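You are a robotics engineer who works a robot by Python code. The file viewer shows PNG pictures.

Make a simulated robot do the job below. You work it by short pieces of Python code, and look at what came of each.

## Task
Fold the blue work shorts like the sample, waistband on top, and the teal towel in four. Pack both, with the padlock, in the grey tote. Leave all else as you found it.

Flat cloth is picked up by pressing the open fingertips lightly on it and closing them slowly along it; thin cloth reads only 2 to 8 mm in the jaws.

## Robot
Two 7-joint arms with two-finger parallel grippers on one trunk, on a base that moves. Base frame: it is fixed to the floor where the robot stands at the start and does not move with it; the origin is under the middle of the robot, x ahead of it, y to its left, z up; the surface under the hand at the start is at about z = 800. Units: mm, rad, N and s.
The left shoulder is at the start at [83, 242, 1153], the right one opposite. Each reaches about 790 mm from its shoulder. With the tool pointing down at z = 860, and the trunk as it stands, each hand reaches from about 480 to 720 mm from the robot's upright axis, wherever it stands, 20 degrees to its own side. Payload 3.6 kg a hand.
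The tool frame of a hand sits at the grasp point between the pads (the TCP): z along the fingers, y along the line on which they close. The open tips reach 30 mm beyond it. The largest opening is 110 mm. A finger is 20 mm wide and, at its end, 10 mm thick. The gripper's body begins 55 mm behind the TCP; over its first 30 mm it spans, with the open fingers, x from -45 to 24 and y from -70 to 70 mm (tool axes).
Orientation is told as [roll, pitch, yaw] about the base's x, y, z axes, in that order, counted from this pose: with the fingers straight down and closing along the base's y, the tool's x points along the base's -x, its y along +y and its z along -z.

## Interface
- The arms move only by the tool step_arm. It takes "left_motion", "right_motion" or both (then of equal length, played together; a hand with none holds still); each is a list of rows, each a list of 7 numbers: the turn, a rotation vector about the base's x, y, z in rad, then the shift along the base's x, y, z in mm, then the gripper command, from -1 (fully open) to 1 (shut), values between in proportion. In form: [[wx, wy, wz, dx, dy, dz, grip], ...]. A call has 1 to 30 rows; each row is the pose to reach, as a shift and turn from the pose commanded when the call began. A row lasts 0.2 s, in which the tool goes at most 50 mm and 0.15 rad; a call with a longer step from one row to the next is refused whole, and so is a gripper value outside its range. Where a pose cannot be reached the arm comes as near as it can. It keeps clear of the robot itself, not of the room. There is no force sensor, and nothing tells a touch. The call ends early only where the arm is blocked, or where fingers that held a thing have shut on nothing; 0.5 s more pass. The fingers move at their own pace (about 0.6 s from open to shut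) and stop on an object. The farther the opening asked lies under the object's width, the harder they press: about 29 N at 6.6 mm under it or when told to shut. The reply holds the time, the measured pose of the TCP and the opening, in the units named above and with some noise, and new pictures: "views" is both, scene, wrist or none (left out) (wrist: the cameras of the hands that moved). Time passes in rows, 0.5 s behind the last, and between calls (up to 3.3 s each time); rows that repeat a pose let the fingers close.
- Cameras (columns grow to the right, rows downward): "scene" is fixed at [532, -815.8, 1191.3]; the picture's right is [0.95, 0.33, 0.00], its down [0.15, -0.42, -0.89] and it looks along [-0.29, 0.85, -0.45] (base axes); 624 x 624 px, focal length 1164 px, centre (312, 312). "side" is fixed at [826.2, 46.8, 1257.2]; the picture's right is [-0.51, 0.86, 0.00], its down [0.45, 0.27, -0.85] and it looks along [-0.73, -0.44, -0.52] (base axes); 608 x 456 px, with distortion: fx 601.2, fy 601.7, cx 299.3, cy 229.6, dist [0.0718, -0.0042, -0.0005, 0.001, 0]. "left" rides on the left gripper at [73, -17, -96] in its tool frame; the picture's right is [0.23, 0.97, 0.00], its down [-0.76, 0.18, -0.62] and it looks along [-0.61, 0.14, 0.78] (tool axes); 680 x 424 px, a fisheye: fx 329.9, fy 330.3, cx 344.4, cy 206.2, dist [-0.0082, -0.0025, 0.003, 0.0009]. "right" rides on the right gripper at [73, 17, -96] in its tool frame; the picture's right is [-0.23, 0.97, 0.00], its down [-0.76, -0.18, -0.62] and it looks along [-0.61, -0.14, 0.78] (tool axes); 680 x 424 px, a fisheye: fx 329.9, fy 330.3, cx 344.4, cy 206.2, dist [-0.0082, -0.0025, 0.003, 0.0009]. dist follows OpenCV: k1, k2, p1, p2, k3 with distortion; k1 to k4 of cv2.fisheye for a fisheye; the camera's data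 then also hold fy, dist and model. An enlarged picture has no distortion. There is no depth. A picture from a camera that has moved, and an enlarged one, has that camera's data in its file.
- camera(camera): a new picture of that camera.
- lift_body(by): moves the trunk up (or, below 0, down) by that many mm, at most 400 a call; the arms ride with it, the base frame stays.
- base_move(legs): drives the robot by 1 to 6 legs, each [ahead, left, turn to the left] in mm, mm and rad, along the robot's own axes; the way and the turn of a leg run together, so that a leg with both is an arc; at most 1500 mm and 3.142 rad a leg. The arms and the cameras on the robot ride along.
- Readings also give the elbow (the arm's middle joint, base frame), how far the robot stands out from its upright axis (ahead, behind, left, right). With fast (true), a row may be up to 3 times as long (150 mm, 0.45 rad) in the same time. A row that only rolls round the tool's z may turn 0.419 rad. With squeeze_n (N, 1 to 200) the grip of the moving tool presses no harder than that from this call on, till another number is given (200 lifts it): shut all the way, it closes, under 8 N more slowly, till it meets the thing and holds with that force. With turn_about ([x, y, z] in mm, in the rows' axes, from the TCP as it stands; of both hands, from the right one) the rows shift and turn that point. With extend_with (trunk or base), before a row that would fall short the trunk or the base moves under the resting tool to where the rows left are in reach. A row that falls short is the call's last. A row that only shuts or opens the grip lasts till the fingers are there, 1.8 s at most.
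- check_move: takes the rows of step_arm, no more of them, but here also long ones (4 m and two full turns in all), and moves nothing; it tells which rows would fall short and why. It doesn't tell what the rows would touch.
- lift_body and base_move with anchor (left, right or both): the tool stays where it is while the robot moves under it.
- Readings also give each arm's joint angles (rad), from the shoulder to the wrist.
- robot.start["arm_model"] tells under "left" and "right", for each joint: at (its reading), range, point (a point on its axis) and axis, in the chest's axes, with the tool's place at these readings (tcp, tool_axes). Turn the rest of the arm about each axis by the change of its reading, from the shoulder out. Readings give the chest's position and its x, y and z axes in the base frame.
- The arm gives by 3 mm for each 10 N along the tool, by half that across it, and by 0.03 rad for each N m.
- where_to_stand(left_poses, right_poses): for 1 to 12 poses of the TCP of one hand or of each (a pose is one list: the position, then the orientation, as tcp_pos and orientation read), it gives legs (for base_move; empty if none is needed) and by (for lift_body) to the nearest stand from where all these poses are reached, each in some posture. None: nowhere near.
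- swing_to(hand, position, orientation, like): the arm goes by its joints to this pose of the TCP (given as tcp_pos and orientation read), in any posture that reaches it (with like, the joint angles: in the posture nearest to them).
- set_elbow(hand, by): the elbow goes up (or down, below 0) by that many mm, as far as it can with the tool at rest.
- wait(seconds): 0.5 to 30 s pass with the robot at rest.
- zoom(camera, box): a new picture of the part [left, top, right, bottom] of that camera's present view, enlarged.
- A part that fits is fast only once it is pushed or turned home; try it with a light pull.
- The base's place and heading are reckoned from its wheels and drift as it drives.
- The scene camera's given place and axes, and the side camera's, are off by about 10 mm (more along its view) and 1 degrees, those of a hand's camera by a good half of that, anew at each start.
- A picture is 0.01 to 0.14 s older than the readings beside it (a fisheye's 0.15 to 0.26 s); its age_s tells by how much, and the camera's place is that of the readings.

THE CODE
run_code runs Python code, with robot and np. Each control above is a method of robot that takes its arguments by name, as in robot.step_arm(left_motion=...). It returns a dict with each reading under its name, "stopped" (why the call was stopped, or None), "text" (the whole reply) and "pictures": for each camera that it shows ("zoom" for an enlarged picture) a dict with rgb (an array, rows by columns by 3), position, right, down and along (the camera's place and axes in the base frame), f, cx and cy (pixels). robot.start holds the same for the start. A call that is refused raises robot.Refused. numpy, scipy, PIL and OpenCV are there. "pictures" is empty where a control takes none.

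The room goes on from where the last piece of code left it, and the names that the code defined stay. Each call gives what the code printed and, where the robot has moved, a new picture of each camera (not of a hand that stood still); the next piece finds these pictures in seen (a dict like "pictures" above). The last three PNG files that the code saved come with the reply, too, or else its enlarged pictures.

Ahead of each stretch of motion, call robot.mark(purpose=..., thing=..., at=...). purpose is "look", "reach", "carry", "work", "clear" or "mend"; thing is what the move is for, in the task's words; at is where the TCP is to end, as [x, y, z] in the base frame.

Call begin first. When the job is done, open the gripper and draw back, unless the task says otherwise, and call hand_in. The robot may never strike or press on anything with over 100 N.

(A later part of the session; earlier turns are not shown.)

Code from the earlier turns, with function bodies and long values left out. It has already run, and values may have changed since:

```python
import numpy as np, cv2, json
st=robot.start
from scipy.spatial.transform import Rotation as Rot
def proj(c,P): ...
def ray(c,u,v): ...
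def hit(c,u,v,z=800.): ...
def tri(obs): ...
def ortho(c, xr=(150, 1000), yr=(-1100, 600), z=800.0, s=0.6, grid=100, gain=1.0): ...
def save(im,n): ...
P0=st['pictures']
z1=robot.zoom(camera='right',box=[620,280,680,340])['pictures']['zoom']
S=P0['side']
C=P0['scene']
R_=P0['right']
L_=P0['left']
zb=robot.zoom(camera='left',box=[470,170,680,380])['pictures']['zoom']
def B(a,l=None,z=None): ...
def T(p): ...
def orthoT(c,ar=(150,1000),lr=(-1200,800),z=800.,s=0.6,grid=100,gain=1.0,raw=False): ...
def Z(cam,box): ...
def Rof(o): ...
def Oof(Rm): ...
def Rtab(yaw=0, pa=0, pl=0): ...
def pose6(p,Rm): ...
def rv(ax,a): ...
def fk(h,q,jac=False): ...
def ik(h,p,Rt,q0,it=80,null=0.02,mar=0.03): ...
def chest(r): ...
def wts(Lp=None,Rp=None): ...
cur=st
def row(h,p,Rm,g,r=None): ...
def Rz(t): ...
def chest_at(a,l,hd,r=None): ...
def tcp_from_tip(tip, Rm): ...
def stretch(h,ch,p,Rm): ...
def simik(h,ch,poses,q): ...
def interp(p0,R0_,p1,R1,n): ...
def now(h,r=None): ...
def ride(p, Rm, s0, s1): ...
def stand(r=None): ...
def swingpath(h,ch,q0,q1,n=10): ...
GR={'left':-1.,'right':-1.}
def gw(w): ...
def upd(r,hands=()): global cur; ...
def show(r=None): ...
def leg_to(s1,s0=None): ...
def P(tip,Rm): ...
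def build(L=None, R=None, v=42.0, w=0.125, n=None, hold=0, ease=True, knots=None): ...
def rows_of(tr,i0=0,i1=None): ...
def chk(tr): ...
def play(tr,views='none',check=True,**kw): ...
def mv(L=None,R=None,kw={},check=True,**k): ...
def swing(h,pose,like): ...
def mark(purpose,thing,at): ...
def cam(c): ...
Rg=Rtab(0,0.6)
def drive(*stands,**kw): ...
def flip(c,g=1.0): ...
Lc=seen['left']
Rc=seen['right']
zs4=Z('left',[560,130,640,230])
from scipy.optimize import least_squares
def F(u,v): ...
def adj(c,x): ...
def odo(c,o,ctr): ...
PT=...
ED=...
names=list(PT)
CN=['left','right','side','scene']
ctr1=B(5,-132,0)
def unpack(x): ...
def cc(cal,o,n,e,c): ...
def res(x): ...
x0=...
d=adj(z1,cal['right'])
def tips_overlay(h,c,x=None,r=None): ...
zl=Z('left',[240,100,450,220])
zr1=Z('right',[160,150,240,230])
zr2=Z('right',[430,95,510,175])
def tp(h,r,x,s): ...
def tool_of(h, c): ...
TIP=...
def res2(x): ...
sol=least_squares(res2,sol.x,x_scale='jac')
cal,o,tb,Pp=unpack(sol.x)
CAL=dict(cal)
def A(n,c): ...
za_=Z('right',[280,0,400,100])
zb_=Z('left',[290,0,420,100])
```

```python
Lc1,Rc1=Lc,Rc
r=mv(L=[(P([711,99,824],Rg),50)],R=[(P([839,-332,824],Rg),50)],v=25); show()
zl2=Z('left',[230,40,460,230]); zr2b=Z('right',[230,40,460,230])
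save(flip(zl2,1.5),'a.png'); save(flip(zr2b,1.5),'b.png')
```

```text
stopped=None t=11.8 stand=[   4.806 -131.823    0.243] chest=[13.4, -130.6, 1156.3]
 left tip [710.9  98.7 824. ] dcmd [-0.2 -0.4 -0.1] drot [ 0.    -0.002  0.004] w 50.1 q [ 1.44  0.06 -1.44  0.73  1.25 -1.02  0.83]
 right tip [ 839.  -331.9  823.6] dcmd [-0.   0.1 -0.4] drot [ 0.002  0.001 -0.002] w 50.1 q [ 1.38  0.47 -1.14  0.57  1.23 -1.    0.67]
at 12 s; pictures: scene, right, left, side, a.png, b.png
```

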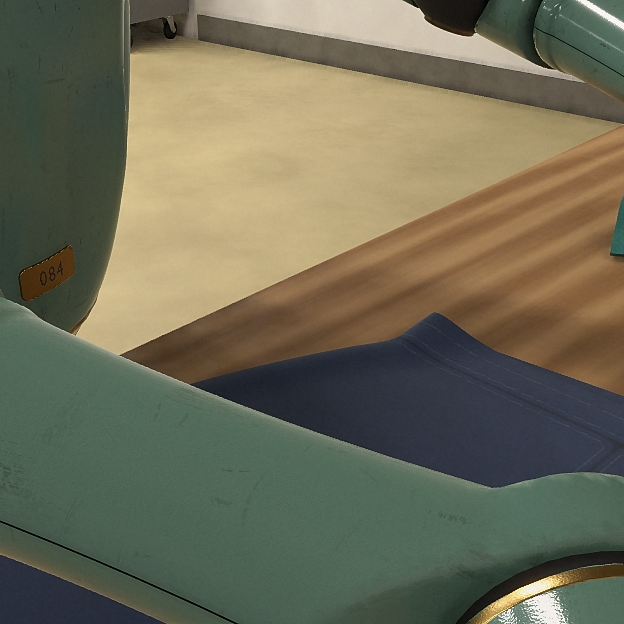

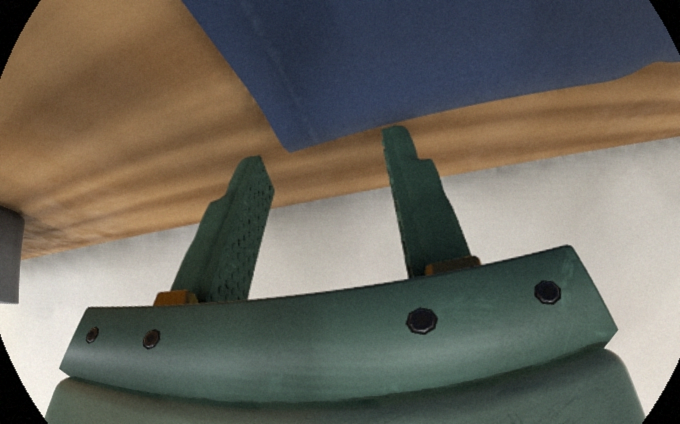

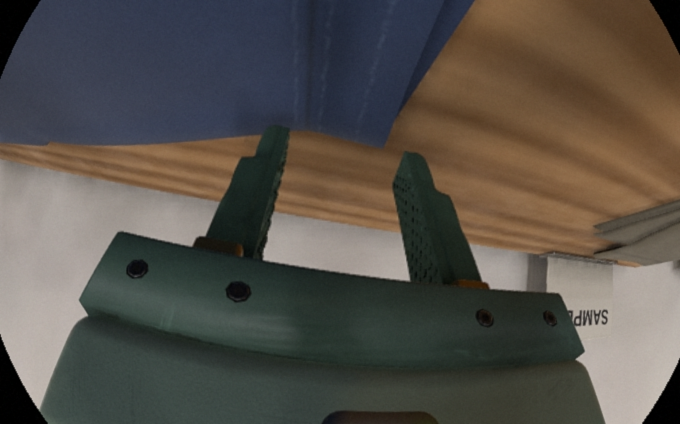

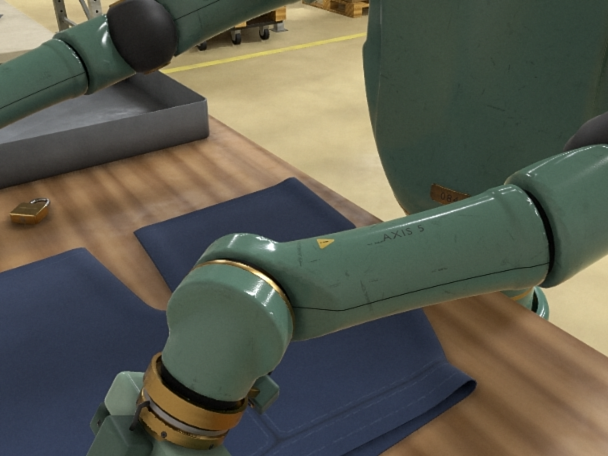

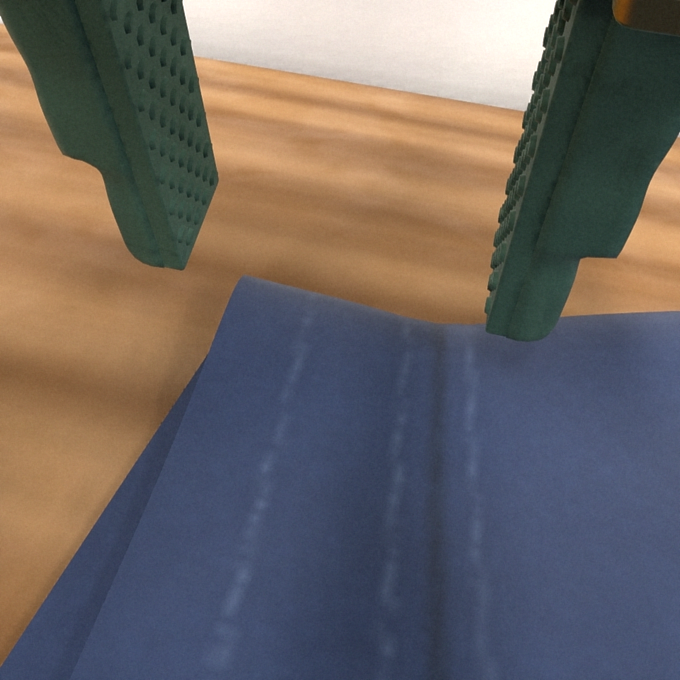

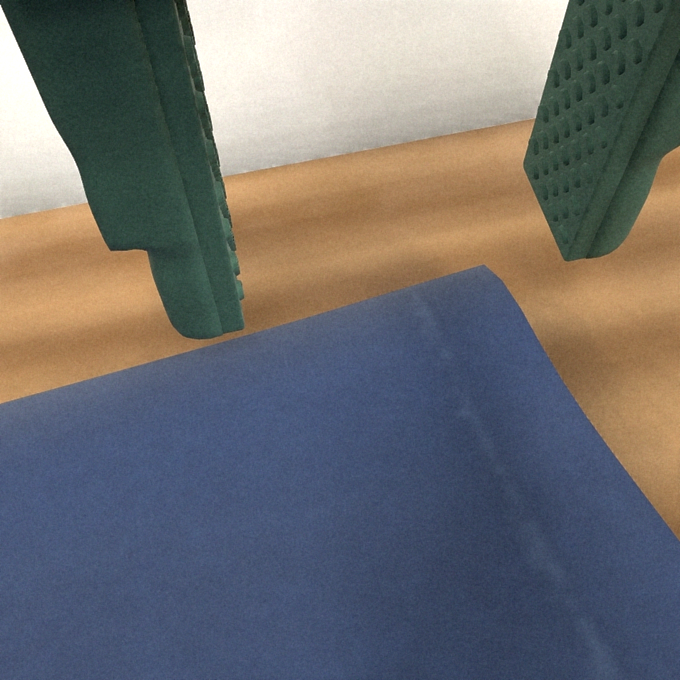

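```python
for nm,ob in (('waist',[(A('left',zb_),*F(246,183)),(A('left',zl2),*F(243,276))]),('band',[(A('left',zb_),*F(512,254)),(A('left',zl2),*F(443,324))]),
              ('hem',[(A('right',za_),*F(420,228)),(A('right',zr2b),*F(485,265))])):
    p,e=tri(ob); print(nm,T(p).round(1),np.round(e,1))
```

```text
waist [731.2 119.8 804.6] [0.3 0.3]
band [733.4  79.2 802. ] [0.2 0.2]
hem [ 849.9 -350.7  809.9] [0.2 0.2]
at 12 s; pictures: none, as the robot has not moved
```

```python
r=mv(L=[(P([714,99,800],Rg),50)],R=[(P([837,-330,801],Rg),50)],n=4); show()
zl2=Z('left',[230,40,460,230]); zr2b=Z('right',[230,40,460,230])
save(flip(zl2,1.5),'a.png'); save(flip(zr2b,1.5),'b.png')
```

```text
stopped=None t=13.1 stand=[   4.806 -131.823    0.243] chest=[11.4, -129.8, 1156.8]
 left tip [712.9  98.7 804.2] dcmd [-1.3 -0.2  4. ] drot [-0.004 -0.007  0.003] w 49.8 q [ 1.4   0.01 -1.44  0.6   1.24 -0.94  0.74]
 right tip [ 838.1 -329.9  809.1] dcmd [ 0.8 -0.1  7.9] drot [ 0.013 -0.011 -0.006] w 49.5 q [ 1.36  0.44 -1.14  0.5   1.22 -0.94  0.63]
at 13 s; pictures: scene, right, left, side, a.png, b.png
```

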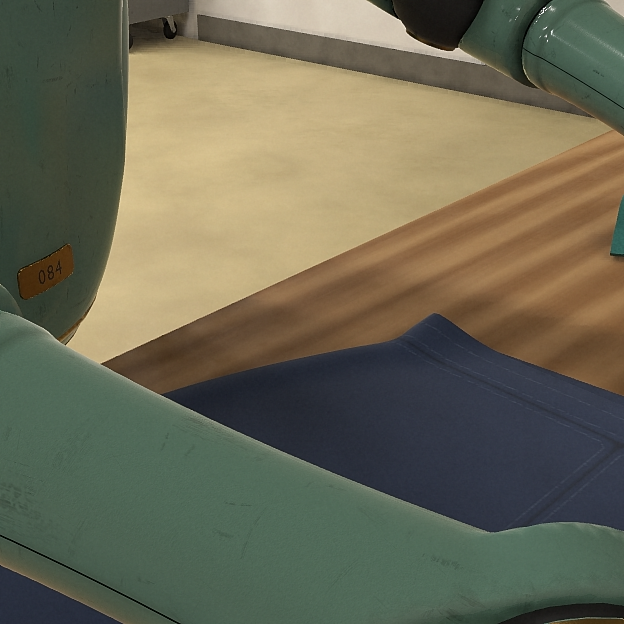

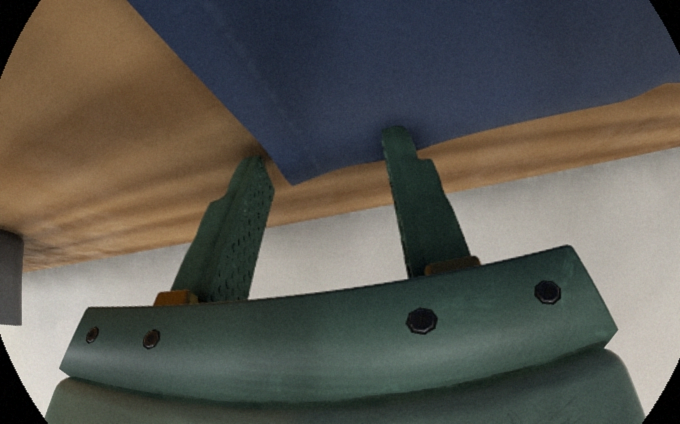

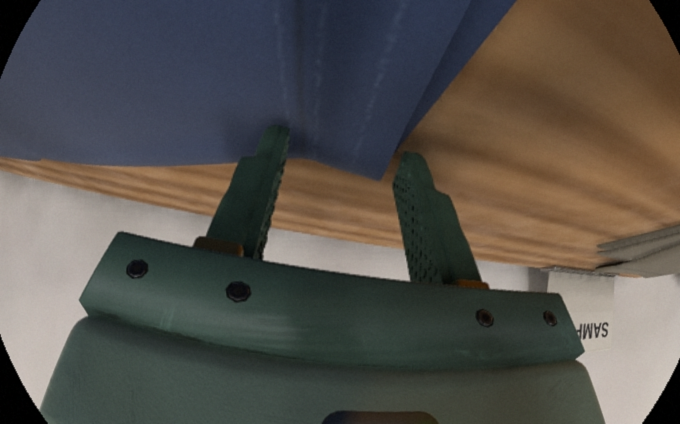

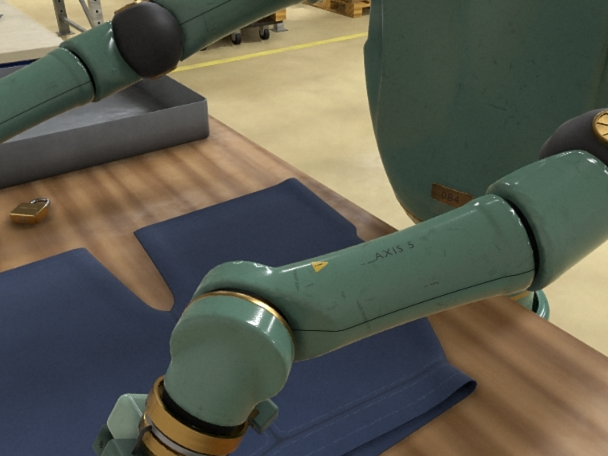

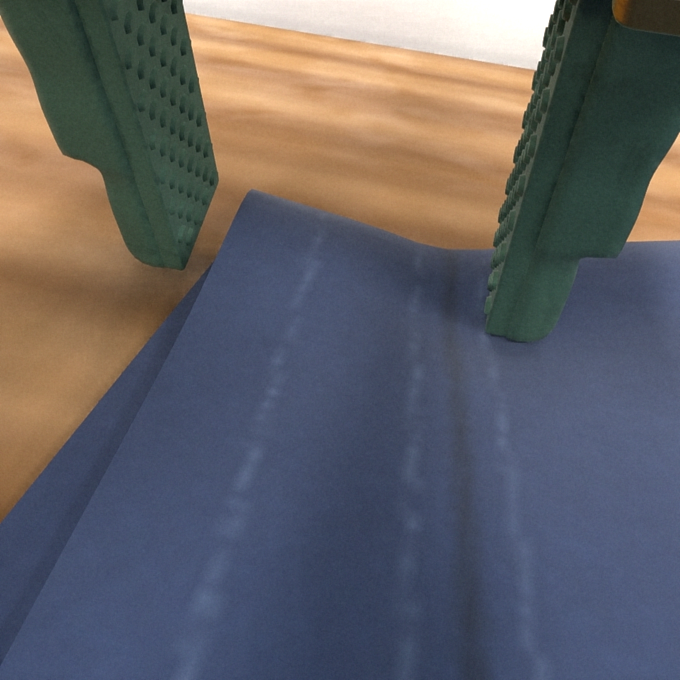

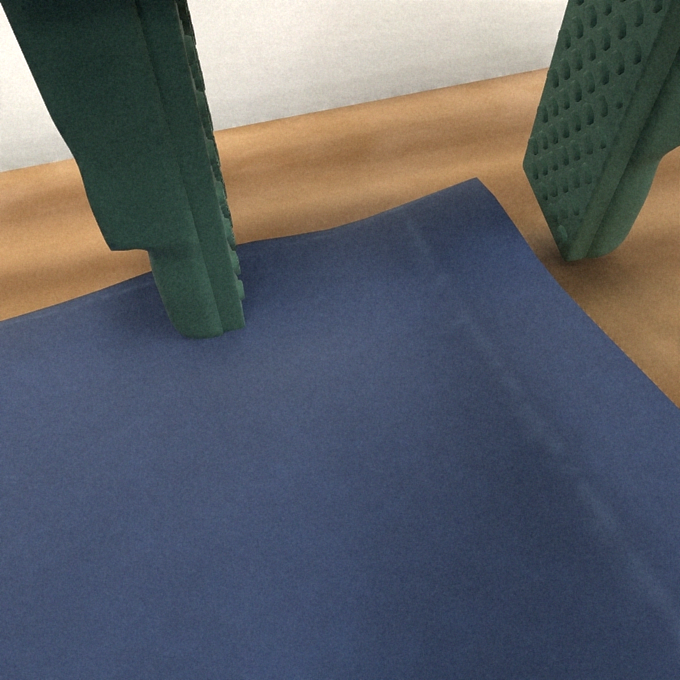

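```python
def tr_list(**k): return {h:[(p[0],p[1],gw(w)) for p,w in x] for h,x in k.items()}
ws=[44,37,30,23,16,8,0,0]
Ls=[(P([714,99-(50-max(w,6))/2*0.9,802],Rg),w) for w in ws]
Rs=[(P([837,-330+(50-max(w,6))/2*0.9,806.5],Rg),w) for w in ws]
r=play(tr_list(left=Ls,right=Rs)); show()
zl2=Z('left',[230,40,460,230]); zr2b=Z('right',[230,40,460,230])
save(flip(zl2,1.5),'a.png'); save(flip(zr2b,1.5),'b.png')
```

```text
stopped=None t=20.0 stand=[   4.806 -131.823    0.243] chest=[12.6, -130.3, 1156.5]
 left tip [714.5  79.6 804.6] dcmd [0.4 0.3 2.5] drot [ 0.005 -0.002  0.   ] w 8.1 q [ 1.41 -0.04 -1.44  0.56  1.23 -0.95  0.76]
 right tip [ 837.1 -310.7  809.8] dcmd [-0.  -0.5  3.2] drot [-0.002 -0.004  0.002] w 3.9 q [ 1.36  0.4  -1.15  0.51  1.18 -0.96  0.68]
at 20 s; pictures: scene, right, left, side, a.png, b.png
```

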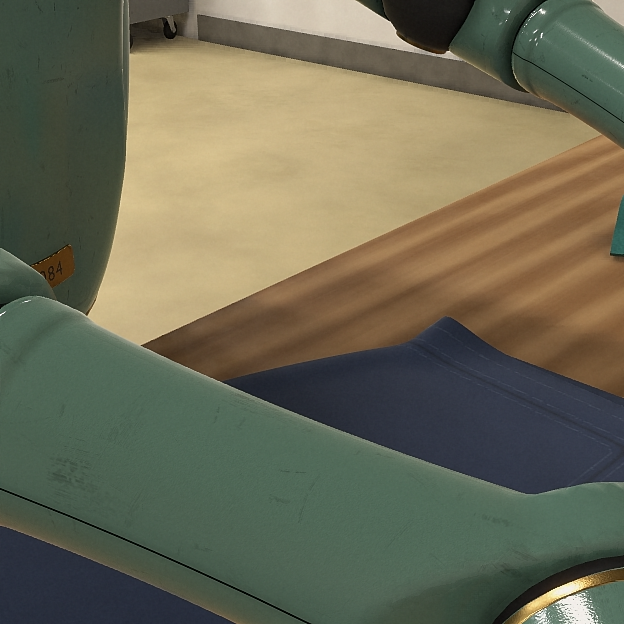

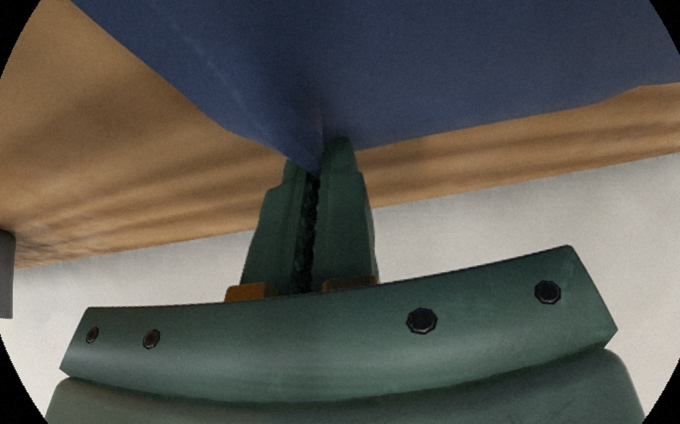

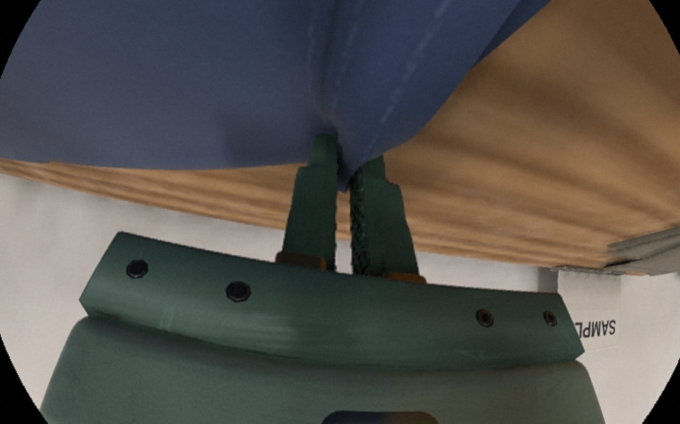

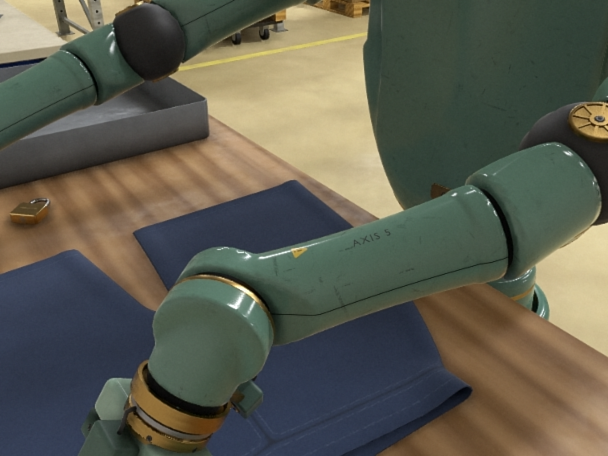

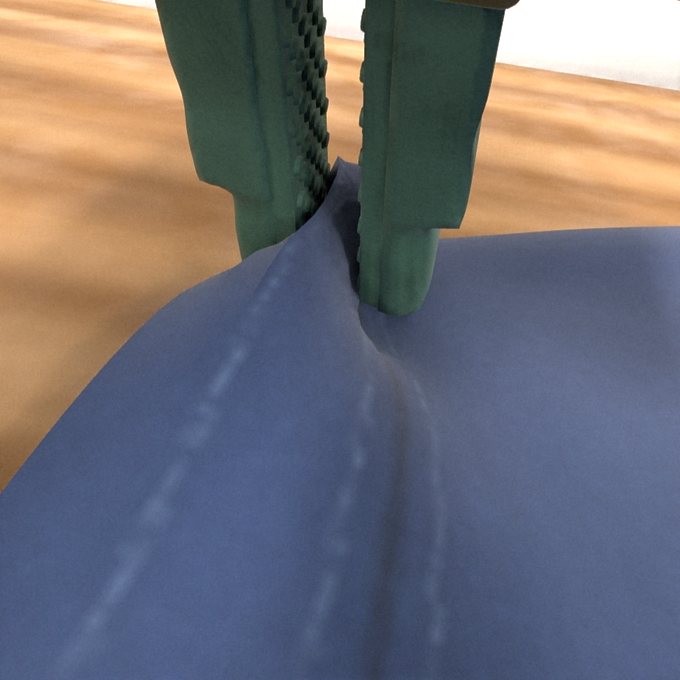

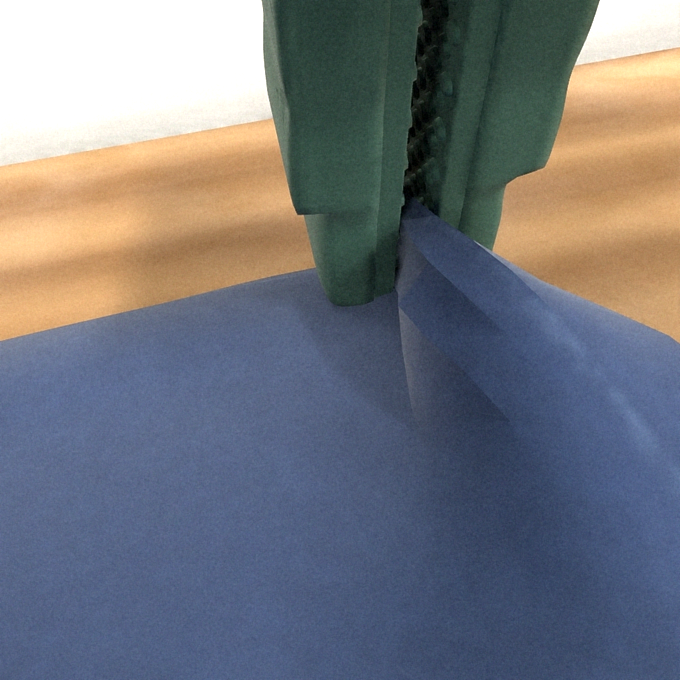

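```python
AF=535.; RL=714-AF; RR=837-AF
mark('work','blue work shorts',P([356,80,830],Rg)[0])
wp=[(0.94,0.14),(0.76,0.38),(0.52,0.54)]
r=mv(L=[(P([AF+x*RL,80,804+h*RL],Rg),0) for x,h in wp],R=[(P([AF+x*RR,-310,809+h*RR],Rg),0) for x,h in wp],v=28); show()
```

```text
stopped=None t=22.4 stand=[   4.806 -131.823    0.243] chest=[13.5, -130.7, 1155.3]
 left tip [628.8  80.1 901.5] dcmd [0.7 0.1 0.9] drot [-0.     0.001  0.001] w 8.1 q [ 1.53  0.36 -1.48  1.45  1.3  -1.4   1.34]
 right tip [ 691.6 -310.7  971.9] dcmd [-0.4 -0.7 -0.1] drot [-0.002  0.002  0.002] w 3.9 q [ 1.44  0.97 -1.15  1.76  1.46 -1.71  1.5 ]
at 22 s; pictures: scene, right, left, side
```

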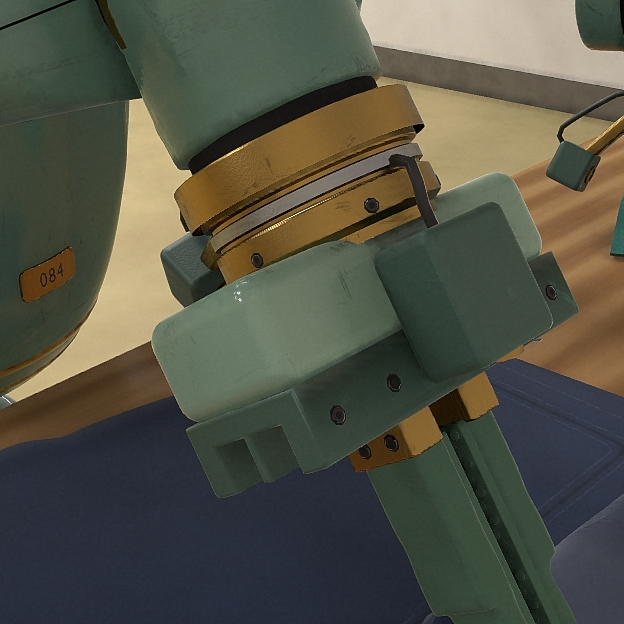

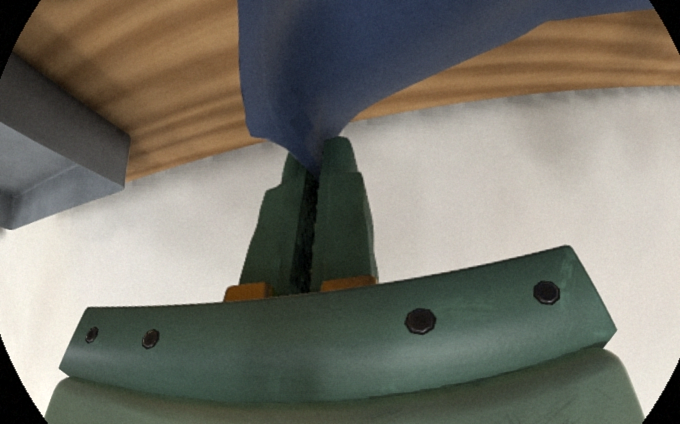

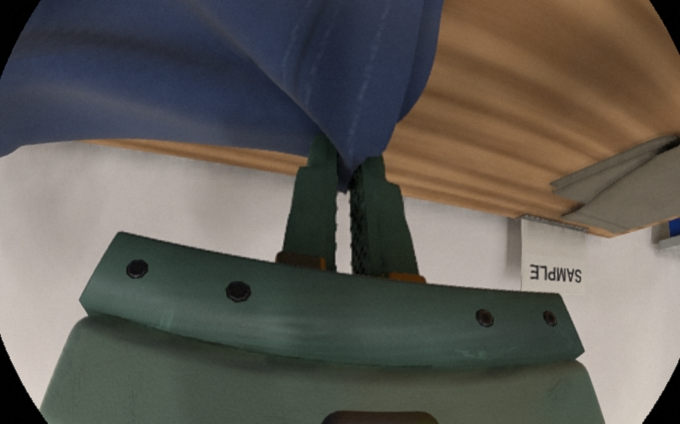

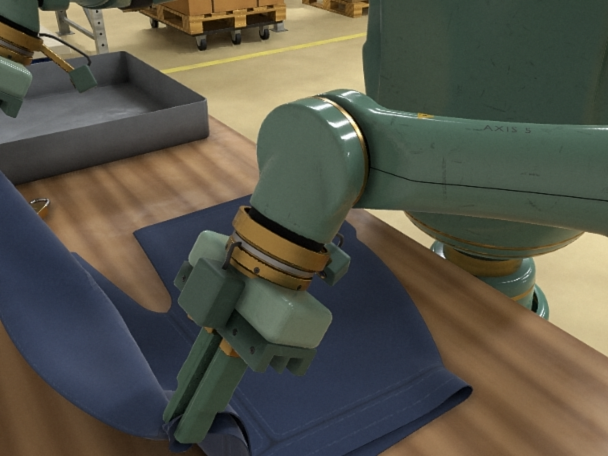

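```python
s0=stand(); th=-0.29; icr=np.array([548,655.]); v=Rz(th)[:2,:2]@(np.array(s0[:2])-icr)+icr
s1=(v[0],v[1],s0[2]+th); print(s1)
def chk_at(s1,L=None,R=None):
    s0=stand(); kw={}
    for h,x in (('left',L),('right',R)):
        if x: kw[h+'_motion']=[row(h,*ride(p,Rm,s1,s0),GR[h]) for p,Rm in x]
    return robot.check_move(**kw)['text']
for h in ('left','right'):
    p,Rm=ride(*now(h),s0,s1); print(h,T(p+30*Rm[:,2]))
c=chk_at(s1,L=[ride(*now('left'),s0,s1),P([400,80,860],Rg),P([350,80,825],Rg)],R=[ride(*now('right'),s0,s1),P([320,-311,900],Rg),P([228,-311,830],Rg)]); print(c)
if 'every row' in c:
    r=drive(s1); show()
```

```text
(np.float64(-197.50565604875396), np.float64(56.359215370575384), -0.04699999999999996)
left [461.026  80.996 901.523]
right [ 409.498 -311.427  971.906]
every row is in reach
stopped=None t=26.0 stand=[-192.731   59.312   -0.054] chest=[-95.1, 101.9, 1155.5]
 left tip [469.   77.7 900.8] dcmd [0. 0. 0.] drot [0. 0. 0.] w 7.8 q [ 1.53  0.36 -1.48  1.46  1.3  -1.4   1.34]
 right tip [ 415.5 -314.   971.8] dcmd [0. 0. 0.] drot [0. 0. 0.] w 3.6 q [ 1.44  0.96 -1.15  1.76  1.46 -1.71  1.5 ]
at 26 s; pictures: scene, right, left, side
```

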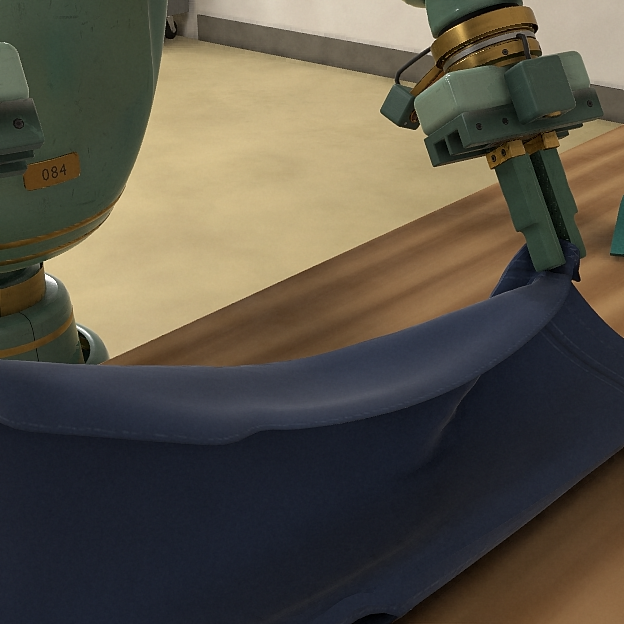

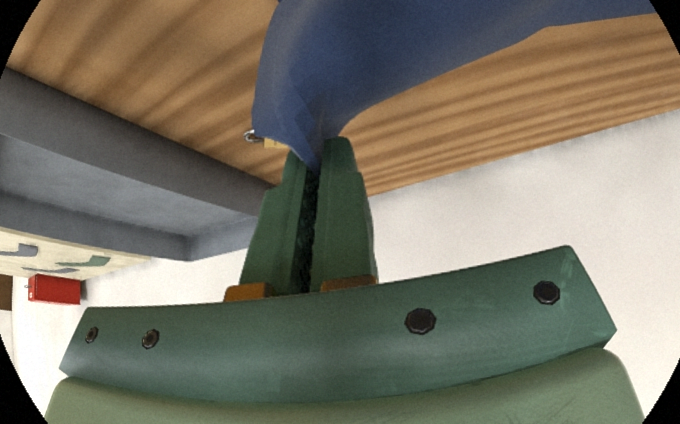

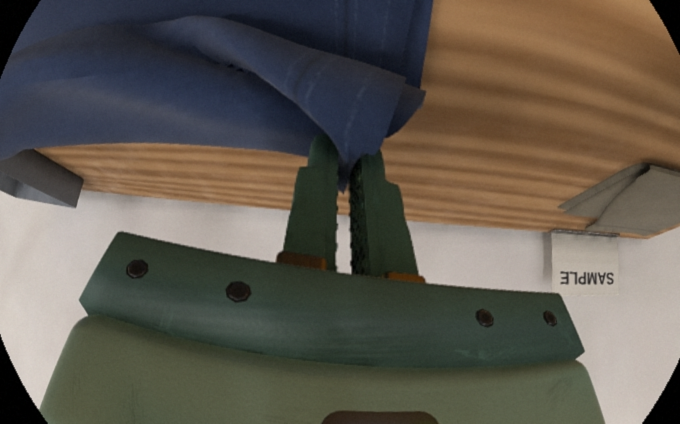

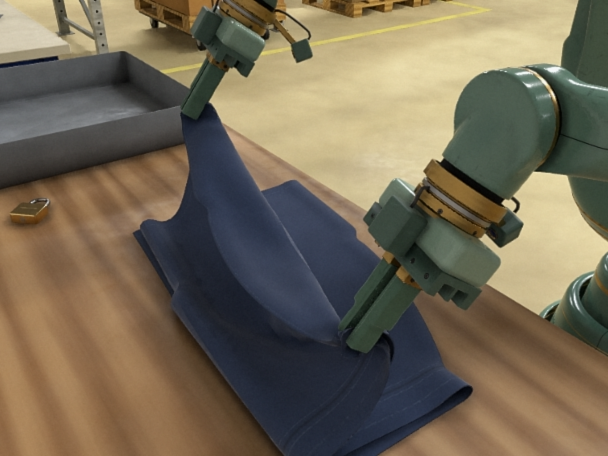

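```python
Sd=A('side',seen['side']); Sc=A('scene',seen['scene'])
print('near waist',T(hit(Sd,473,388,803)),'near hem',T(hit(Sd,297,181,803)),'inner',T(hit(Sd,133,233,798)))
def fing_overlay(c,hs=('left','right'),g=1.4):
    im=np.clip(c['rgb']*g,0,255).astype(np.uint8).copy()
    for h in hs:
        p,Rm=now(h); w=cur[h+'_width']
        for s in (-1,1):
            q=np.array([[10,s*w/2,30],[10,s*(w/2+10),30],[-10,s*(w/2+10),30],[-10,s*w/2,30]])
            cv2.polylines(im,[np.round(proj(c,p+q@Rm.T)).astype(np.int32)],True,(255,0,0),1)
            for xx in (-10,10):
                cv2.polylines(im,[np.round(proj(c,p+np.array([[xx,s*w/2,30],[xx,s*w/2,-30]])@Rm.T)).astype(np.int32)],False,(255,255,0),1)
    return im
save(fing_overlay(A('side',Z('side',[120,40,480,400])),g=1.6),'a.png'); save(fing_overlay(A('scene',Z('scene',[420,140,624,344])),g=1.6),'b.png')
```

```text
near waist [345.774 121.97  803.   ] near hem [ 227.531 -335.755  803.   ] inner [ 500.332 -349.856  798.   ]
at 27 s; pictures: a.png, b.png
```

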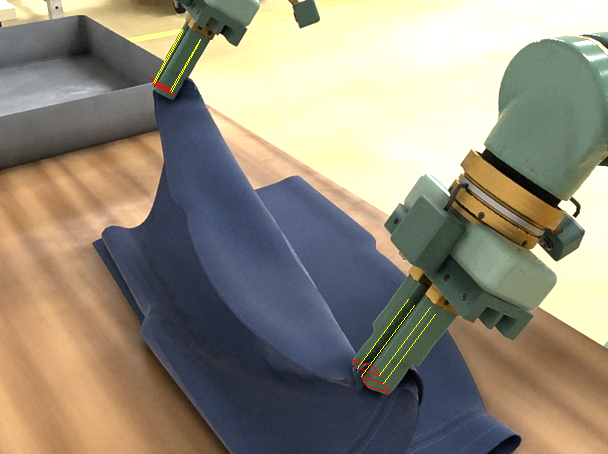

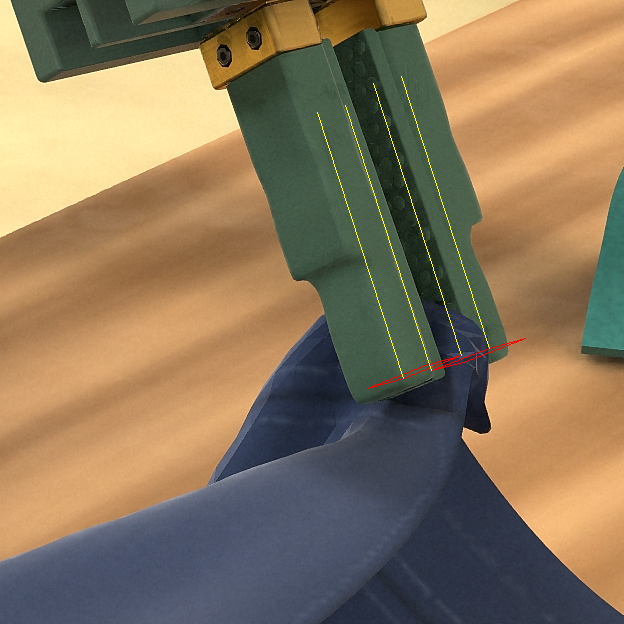

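```python
Rp=Rtab(0,0.78); Rm_=Rtab(-0.12,0.72)
r=mv(L=[(P([420,79,866],Rm_),0),(P([380,80,828],Rp),0)],R=[(P([328,-309,905],Rm_),0),(P([254,-306,832],Rp),0)],v=25); show()
```

```text
stopped=None t=29.5 stand=[-192.653   59.128   -0.054] chest=[-95.4, 102.0, 1156.0]
 left tip [379.9  80.1 828.3] dcmd [-0.2 -0.   0.3] drot [ 0.006 -0.002 -0.002] w 7.8 q [ 1.34  0.35 -1.64  1.78  0.9  -1.76  2.15]
 right tip [ 253.5 -305.7  832.3] dcmd [-0.5  0.2  0.3] drot [ 0.003 -0.002  0.002] w 3.9 q [ 0.83  1.44 -1.26  2.3   0.5  -0.97  1.6 ]
at 30 s; pictures: scene, right, left, side
```

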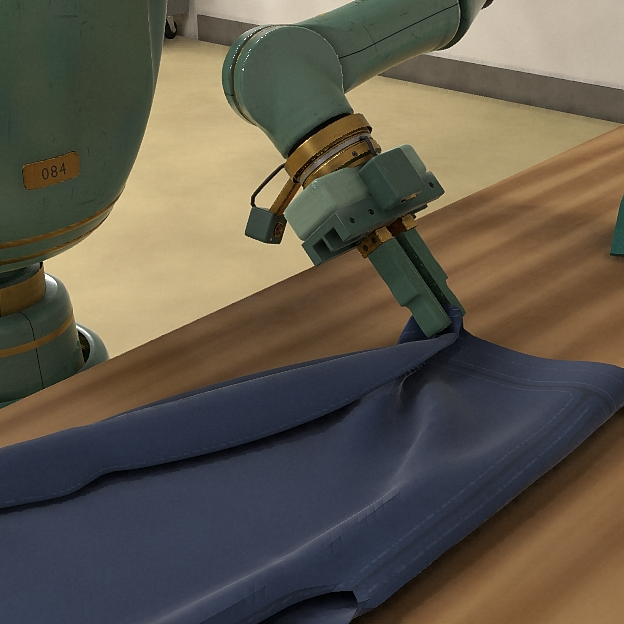

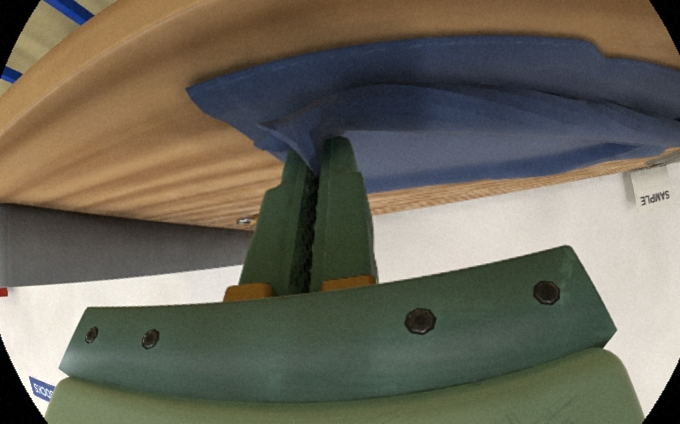

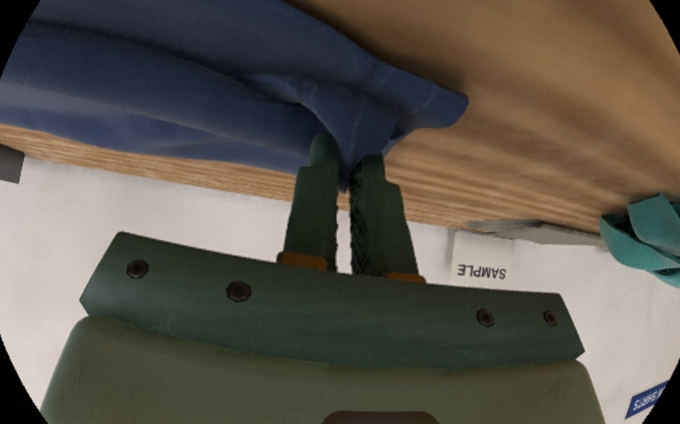

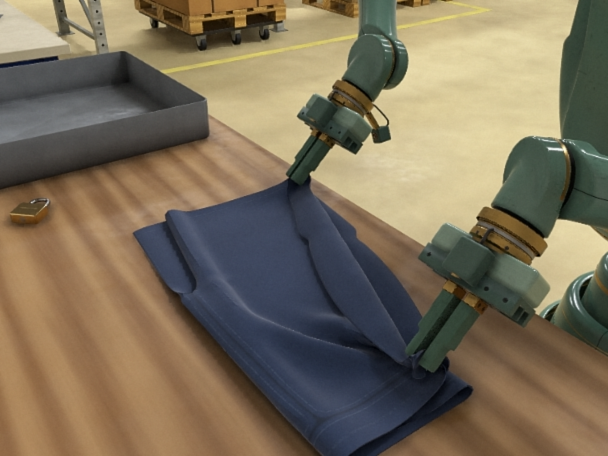

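```python
def br(c,g=1.7): return np.clip(255*(c['rgb']/255.*g)**0.9,0,255).astype(np.uint8)
a=Z('side',[120,160,330,330]); b=Z('side',[260,260,490,456]); c=Z('scene',[200,400,500,624])
save(br(a),'a.png');save(br(b),'b.png');save(br(c,2),'c.png')
```

```text
at 30 s; pictures: a.png, b.png, c.png
```

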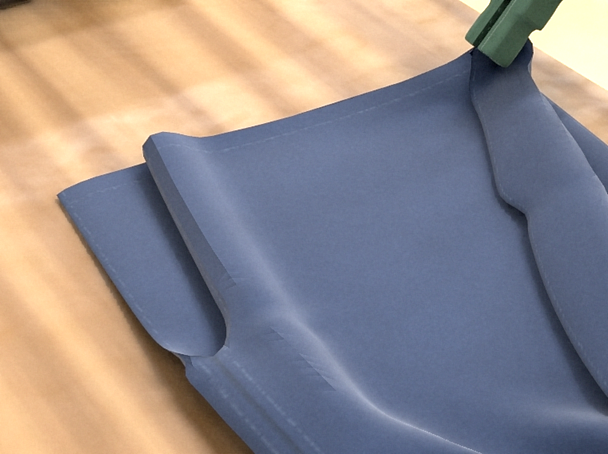

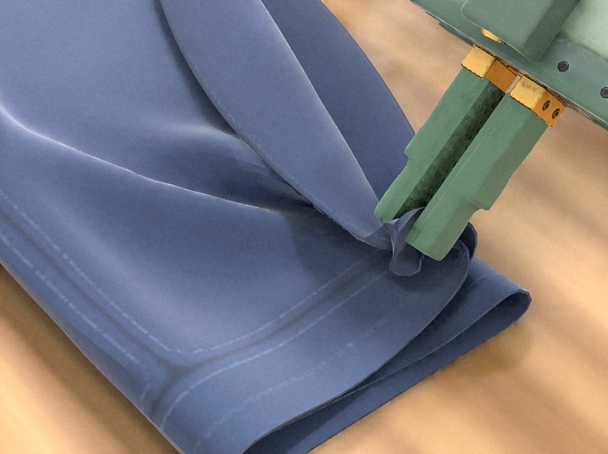

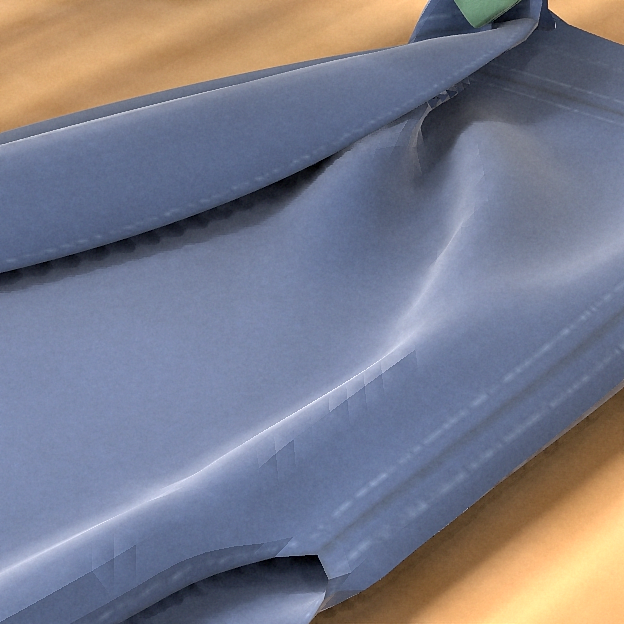

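```python
mark('mend','blue work shorts',P([254,-306,832],Rp)[0])
Rq=Rtab(0,0.95)
r=mv(L=[(P([445,80,895],Rq),0),(P([512,80,956],Rq),0)],R=[(P([385,-306,985],Rq),0),(P([520,-306,1086],Rq),0)],v=36); show()
a=Z('side',[100,120,400,400]); save(br(a),'a.png')
```

```text
stopped=None t=32.4 stand=[-192.653   59.128   -0.054] chest=[-95.1, 101.7, 1154.9]
 left tip [512.   79.9 956.2] dcmd [-0.1 -0.1  0.1] drot [ 0.001 -0.001  0.001] w 7.8 q [ 1.57  0.29 -1.54  1.47  0.92 -1.52  1.84]
 right tip [ 520.9 -306.2 1085.7] dcmd [ 0.9 -0.1 -0.4] drot [-0.005 -0.003 -0.001] w 3.6 q [ 1.53  0.85 -1.02  1.49  1.27 -1.29  0.9 ]
at 32 s; pictures: scene, right, left, side, a.png
```

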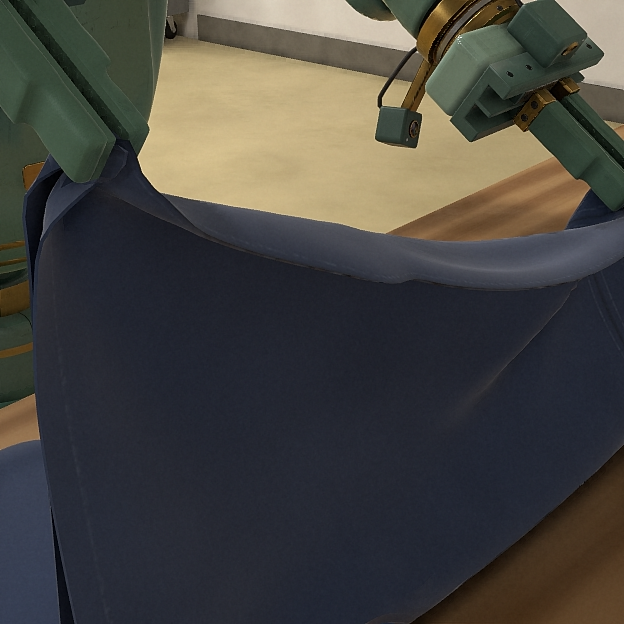

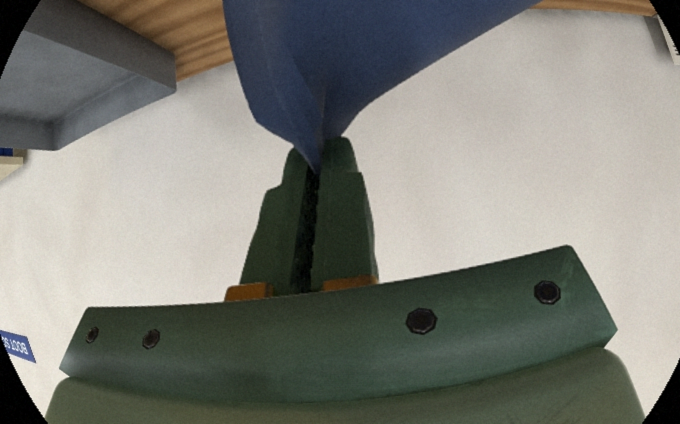

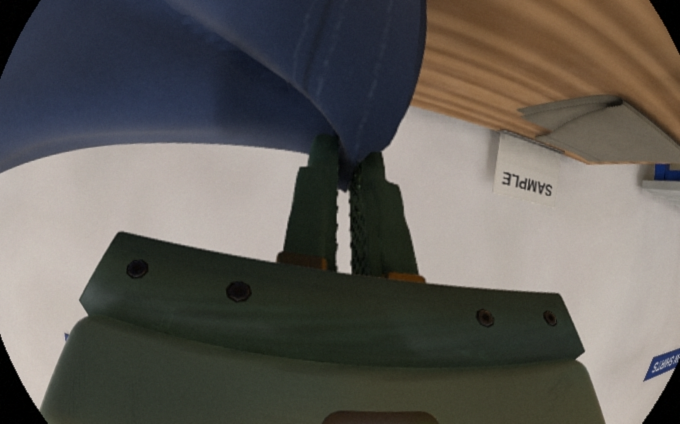

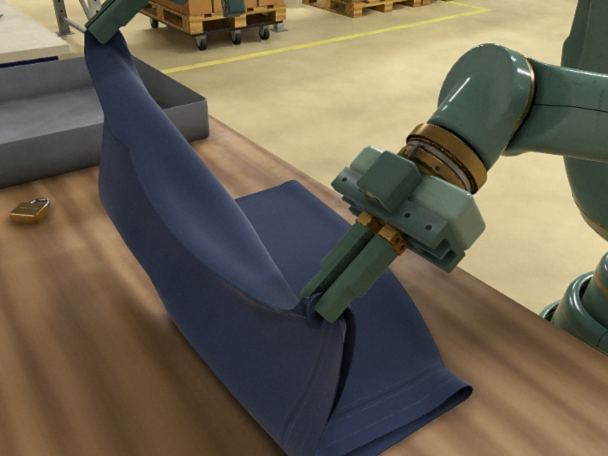

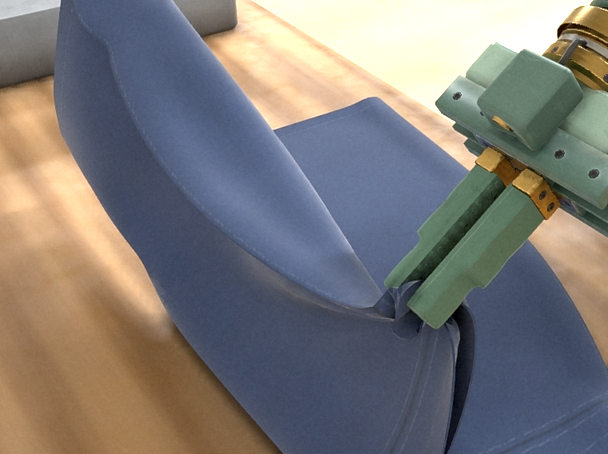

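```python
mark('work','blue work shorts',P([262,-306,840],Rp)[0])
Lw=[(P([480,80,942],Rtab(0,1.05)),0),(P([450,80,915],Rtab(0,1.1)),0),(P([418,80,880],Rtab(0,1.1)),0),(P([388,80,845],Rtab(0,1.05)),0)]
Rw=[(P([460,-306,1058],Rtab(0,1.1)),0),(P([398,-306,1000],Rtab(0,1.25)),0),(P([328,-306,922],Rtab(0,1.35)),0),(P([264,-306,842],Rtab(0,1.35)),0)]
for h,w_ in (('left',Lw),('right',Rw)):
    for q,e,er,el in simik(h,chest(cur),[x[0] for x in w_],cur[h+'_joint angles']): print(h,q,round(e,1),el.round())
r=mv(L=Lw,R=Rw,v=30); show()
```

```text
left [ 1.504  0.33  -1.574  1.636  0.767 -1.625  2.012] 0.0 [ 203.  355. 1077.]
left [ 1.414  0.348 -1.604  1.731  0.651 -1.713  2.125] 0.0 [ 194.  361. 1051.]
left [ 1.316  0.354 -1.628  1.789  0.576 -1.785  2.2  ] 0.0 [ 182.  363. 1023.]
left [ 1.23   0.356 -1.635  1.821  0.557 -1.827  2.233] 0.0 [ 170.  365. 1000.]
right [ 1.318  1.079 -1.     1.872  0.995 -1.122  1.133] 0.0 [  25. -457. 1095.]
right [ 0.969  1.265 -0.968  2.13   0.426 -0.926  1.504] 0.0 [ -41. -481. 1081.]
right [ 0.552  1.351 -0.964  2.221 -0.281 -0.934  2.039] 0.0 [ -88. -487. 1073.]
right [ 0.296  1.326 -1.038  2.163 -0.671 -1.058  2.359] 0.0 [-110. -484. 1054.]
stopped=None t=35.9 stand=[-192.653   59.128   -0.054] chest=[-95.2, 101.9, 1154.6]
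 left tip [388.   80.6 845.5] dcmd [0.  0.5 0.5] drot [ 0.004 -0.001  0.004] w 7.8 q [ 1.27  0.35 -1.68  1.82  0.59 -1.84  2.27]
 right tip [ 263.8 -305.5  842.4] dcmd [-0.2  0.6  0.3] drot [ 0.005 -0.003 -0.004] w 3.6 q [ 0.36  1.34 -1.11  2.17 -0.66 -1.09  2.38]
at 36 s; pictures: scene, right, left, side
```

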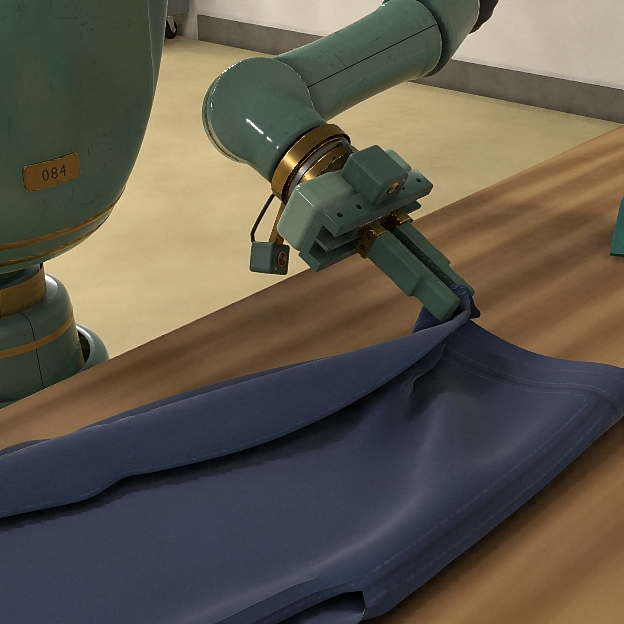

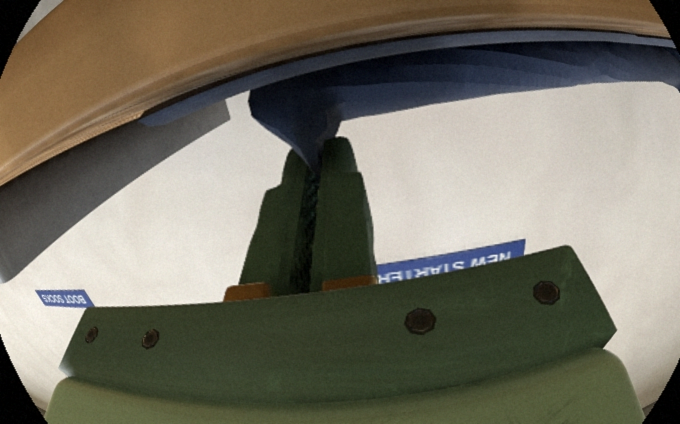

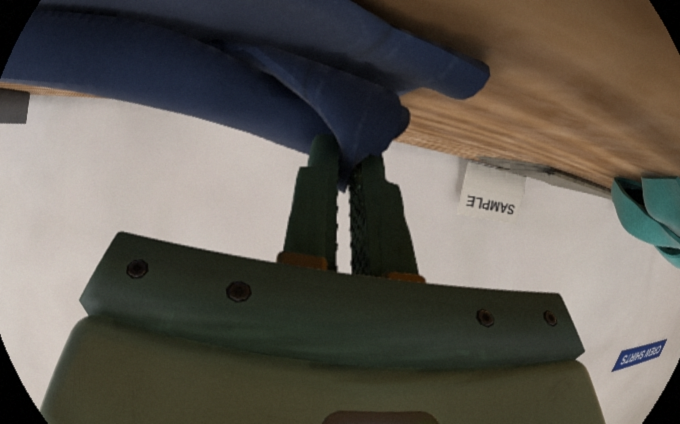

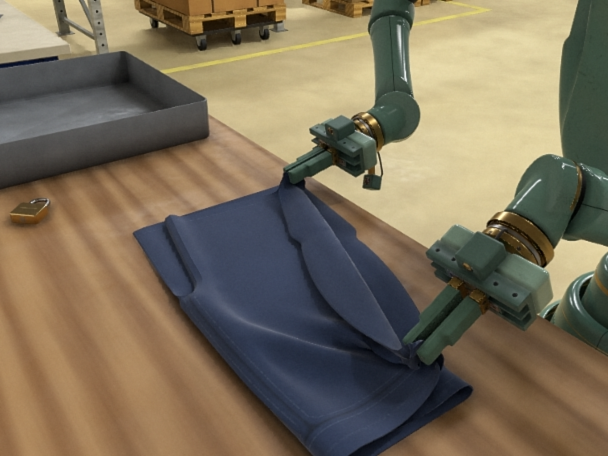

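```python
a=Z('side',[125,195,225,310]); c=Z('scene',[240,520,420,624])
save(br(a,2),'a.png');save(br(c,2.2),'c.png')
save(orthoT(A('side',seen['side']),ar=(150,650),lr=(-450,250),z=806,s=1.5,gain=1.7,grid=50),'b.png')
```

```text
at 36 s; pictures: a.png, c.png, b.png
```

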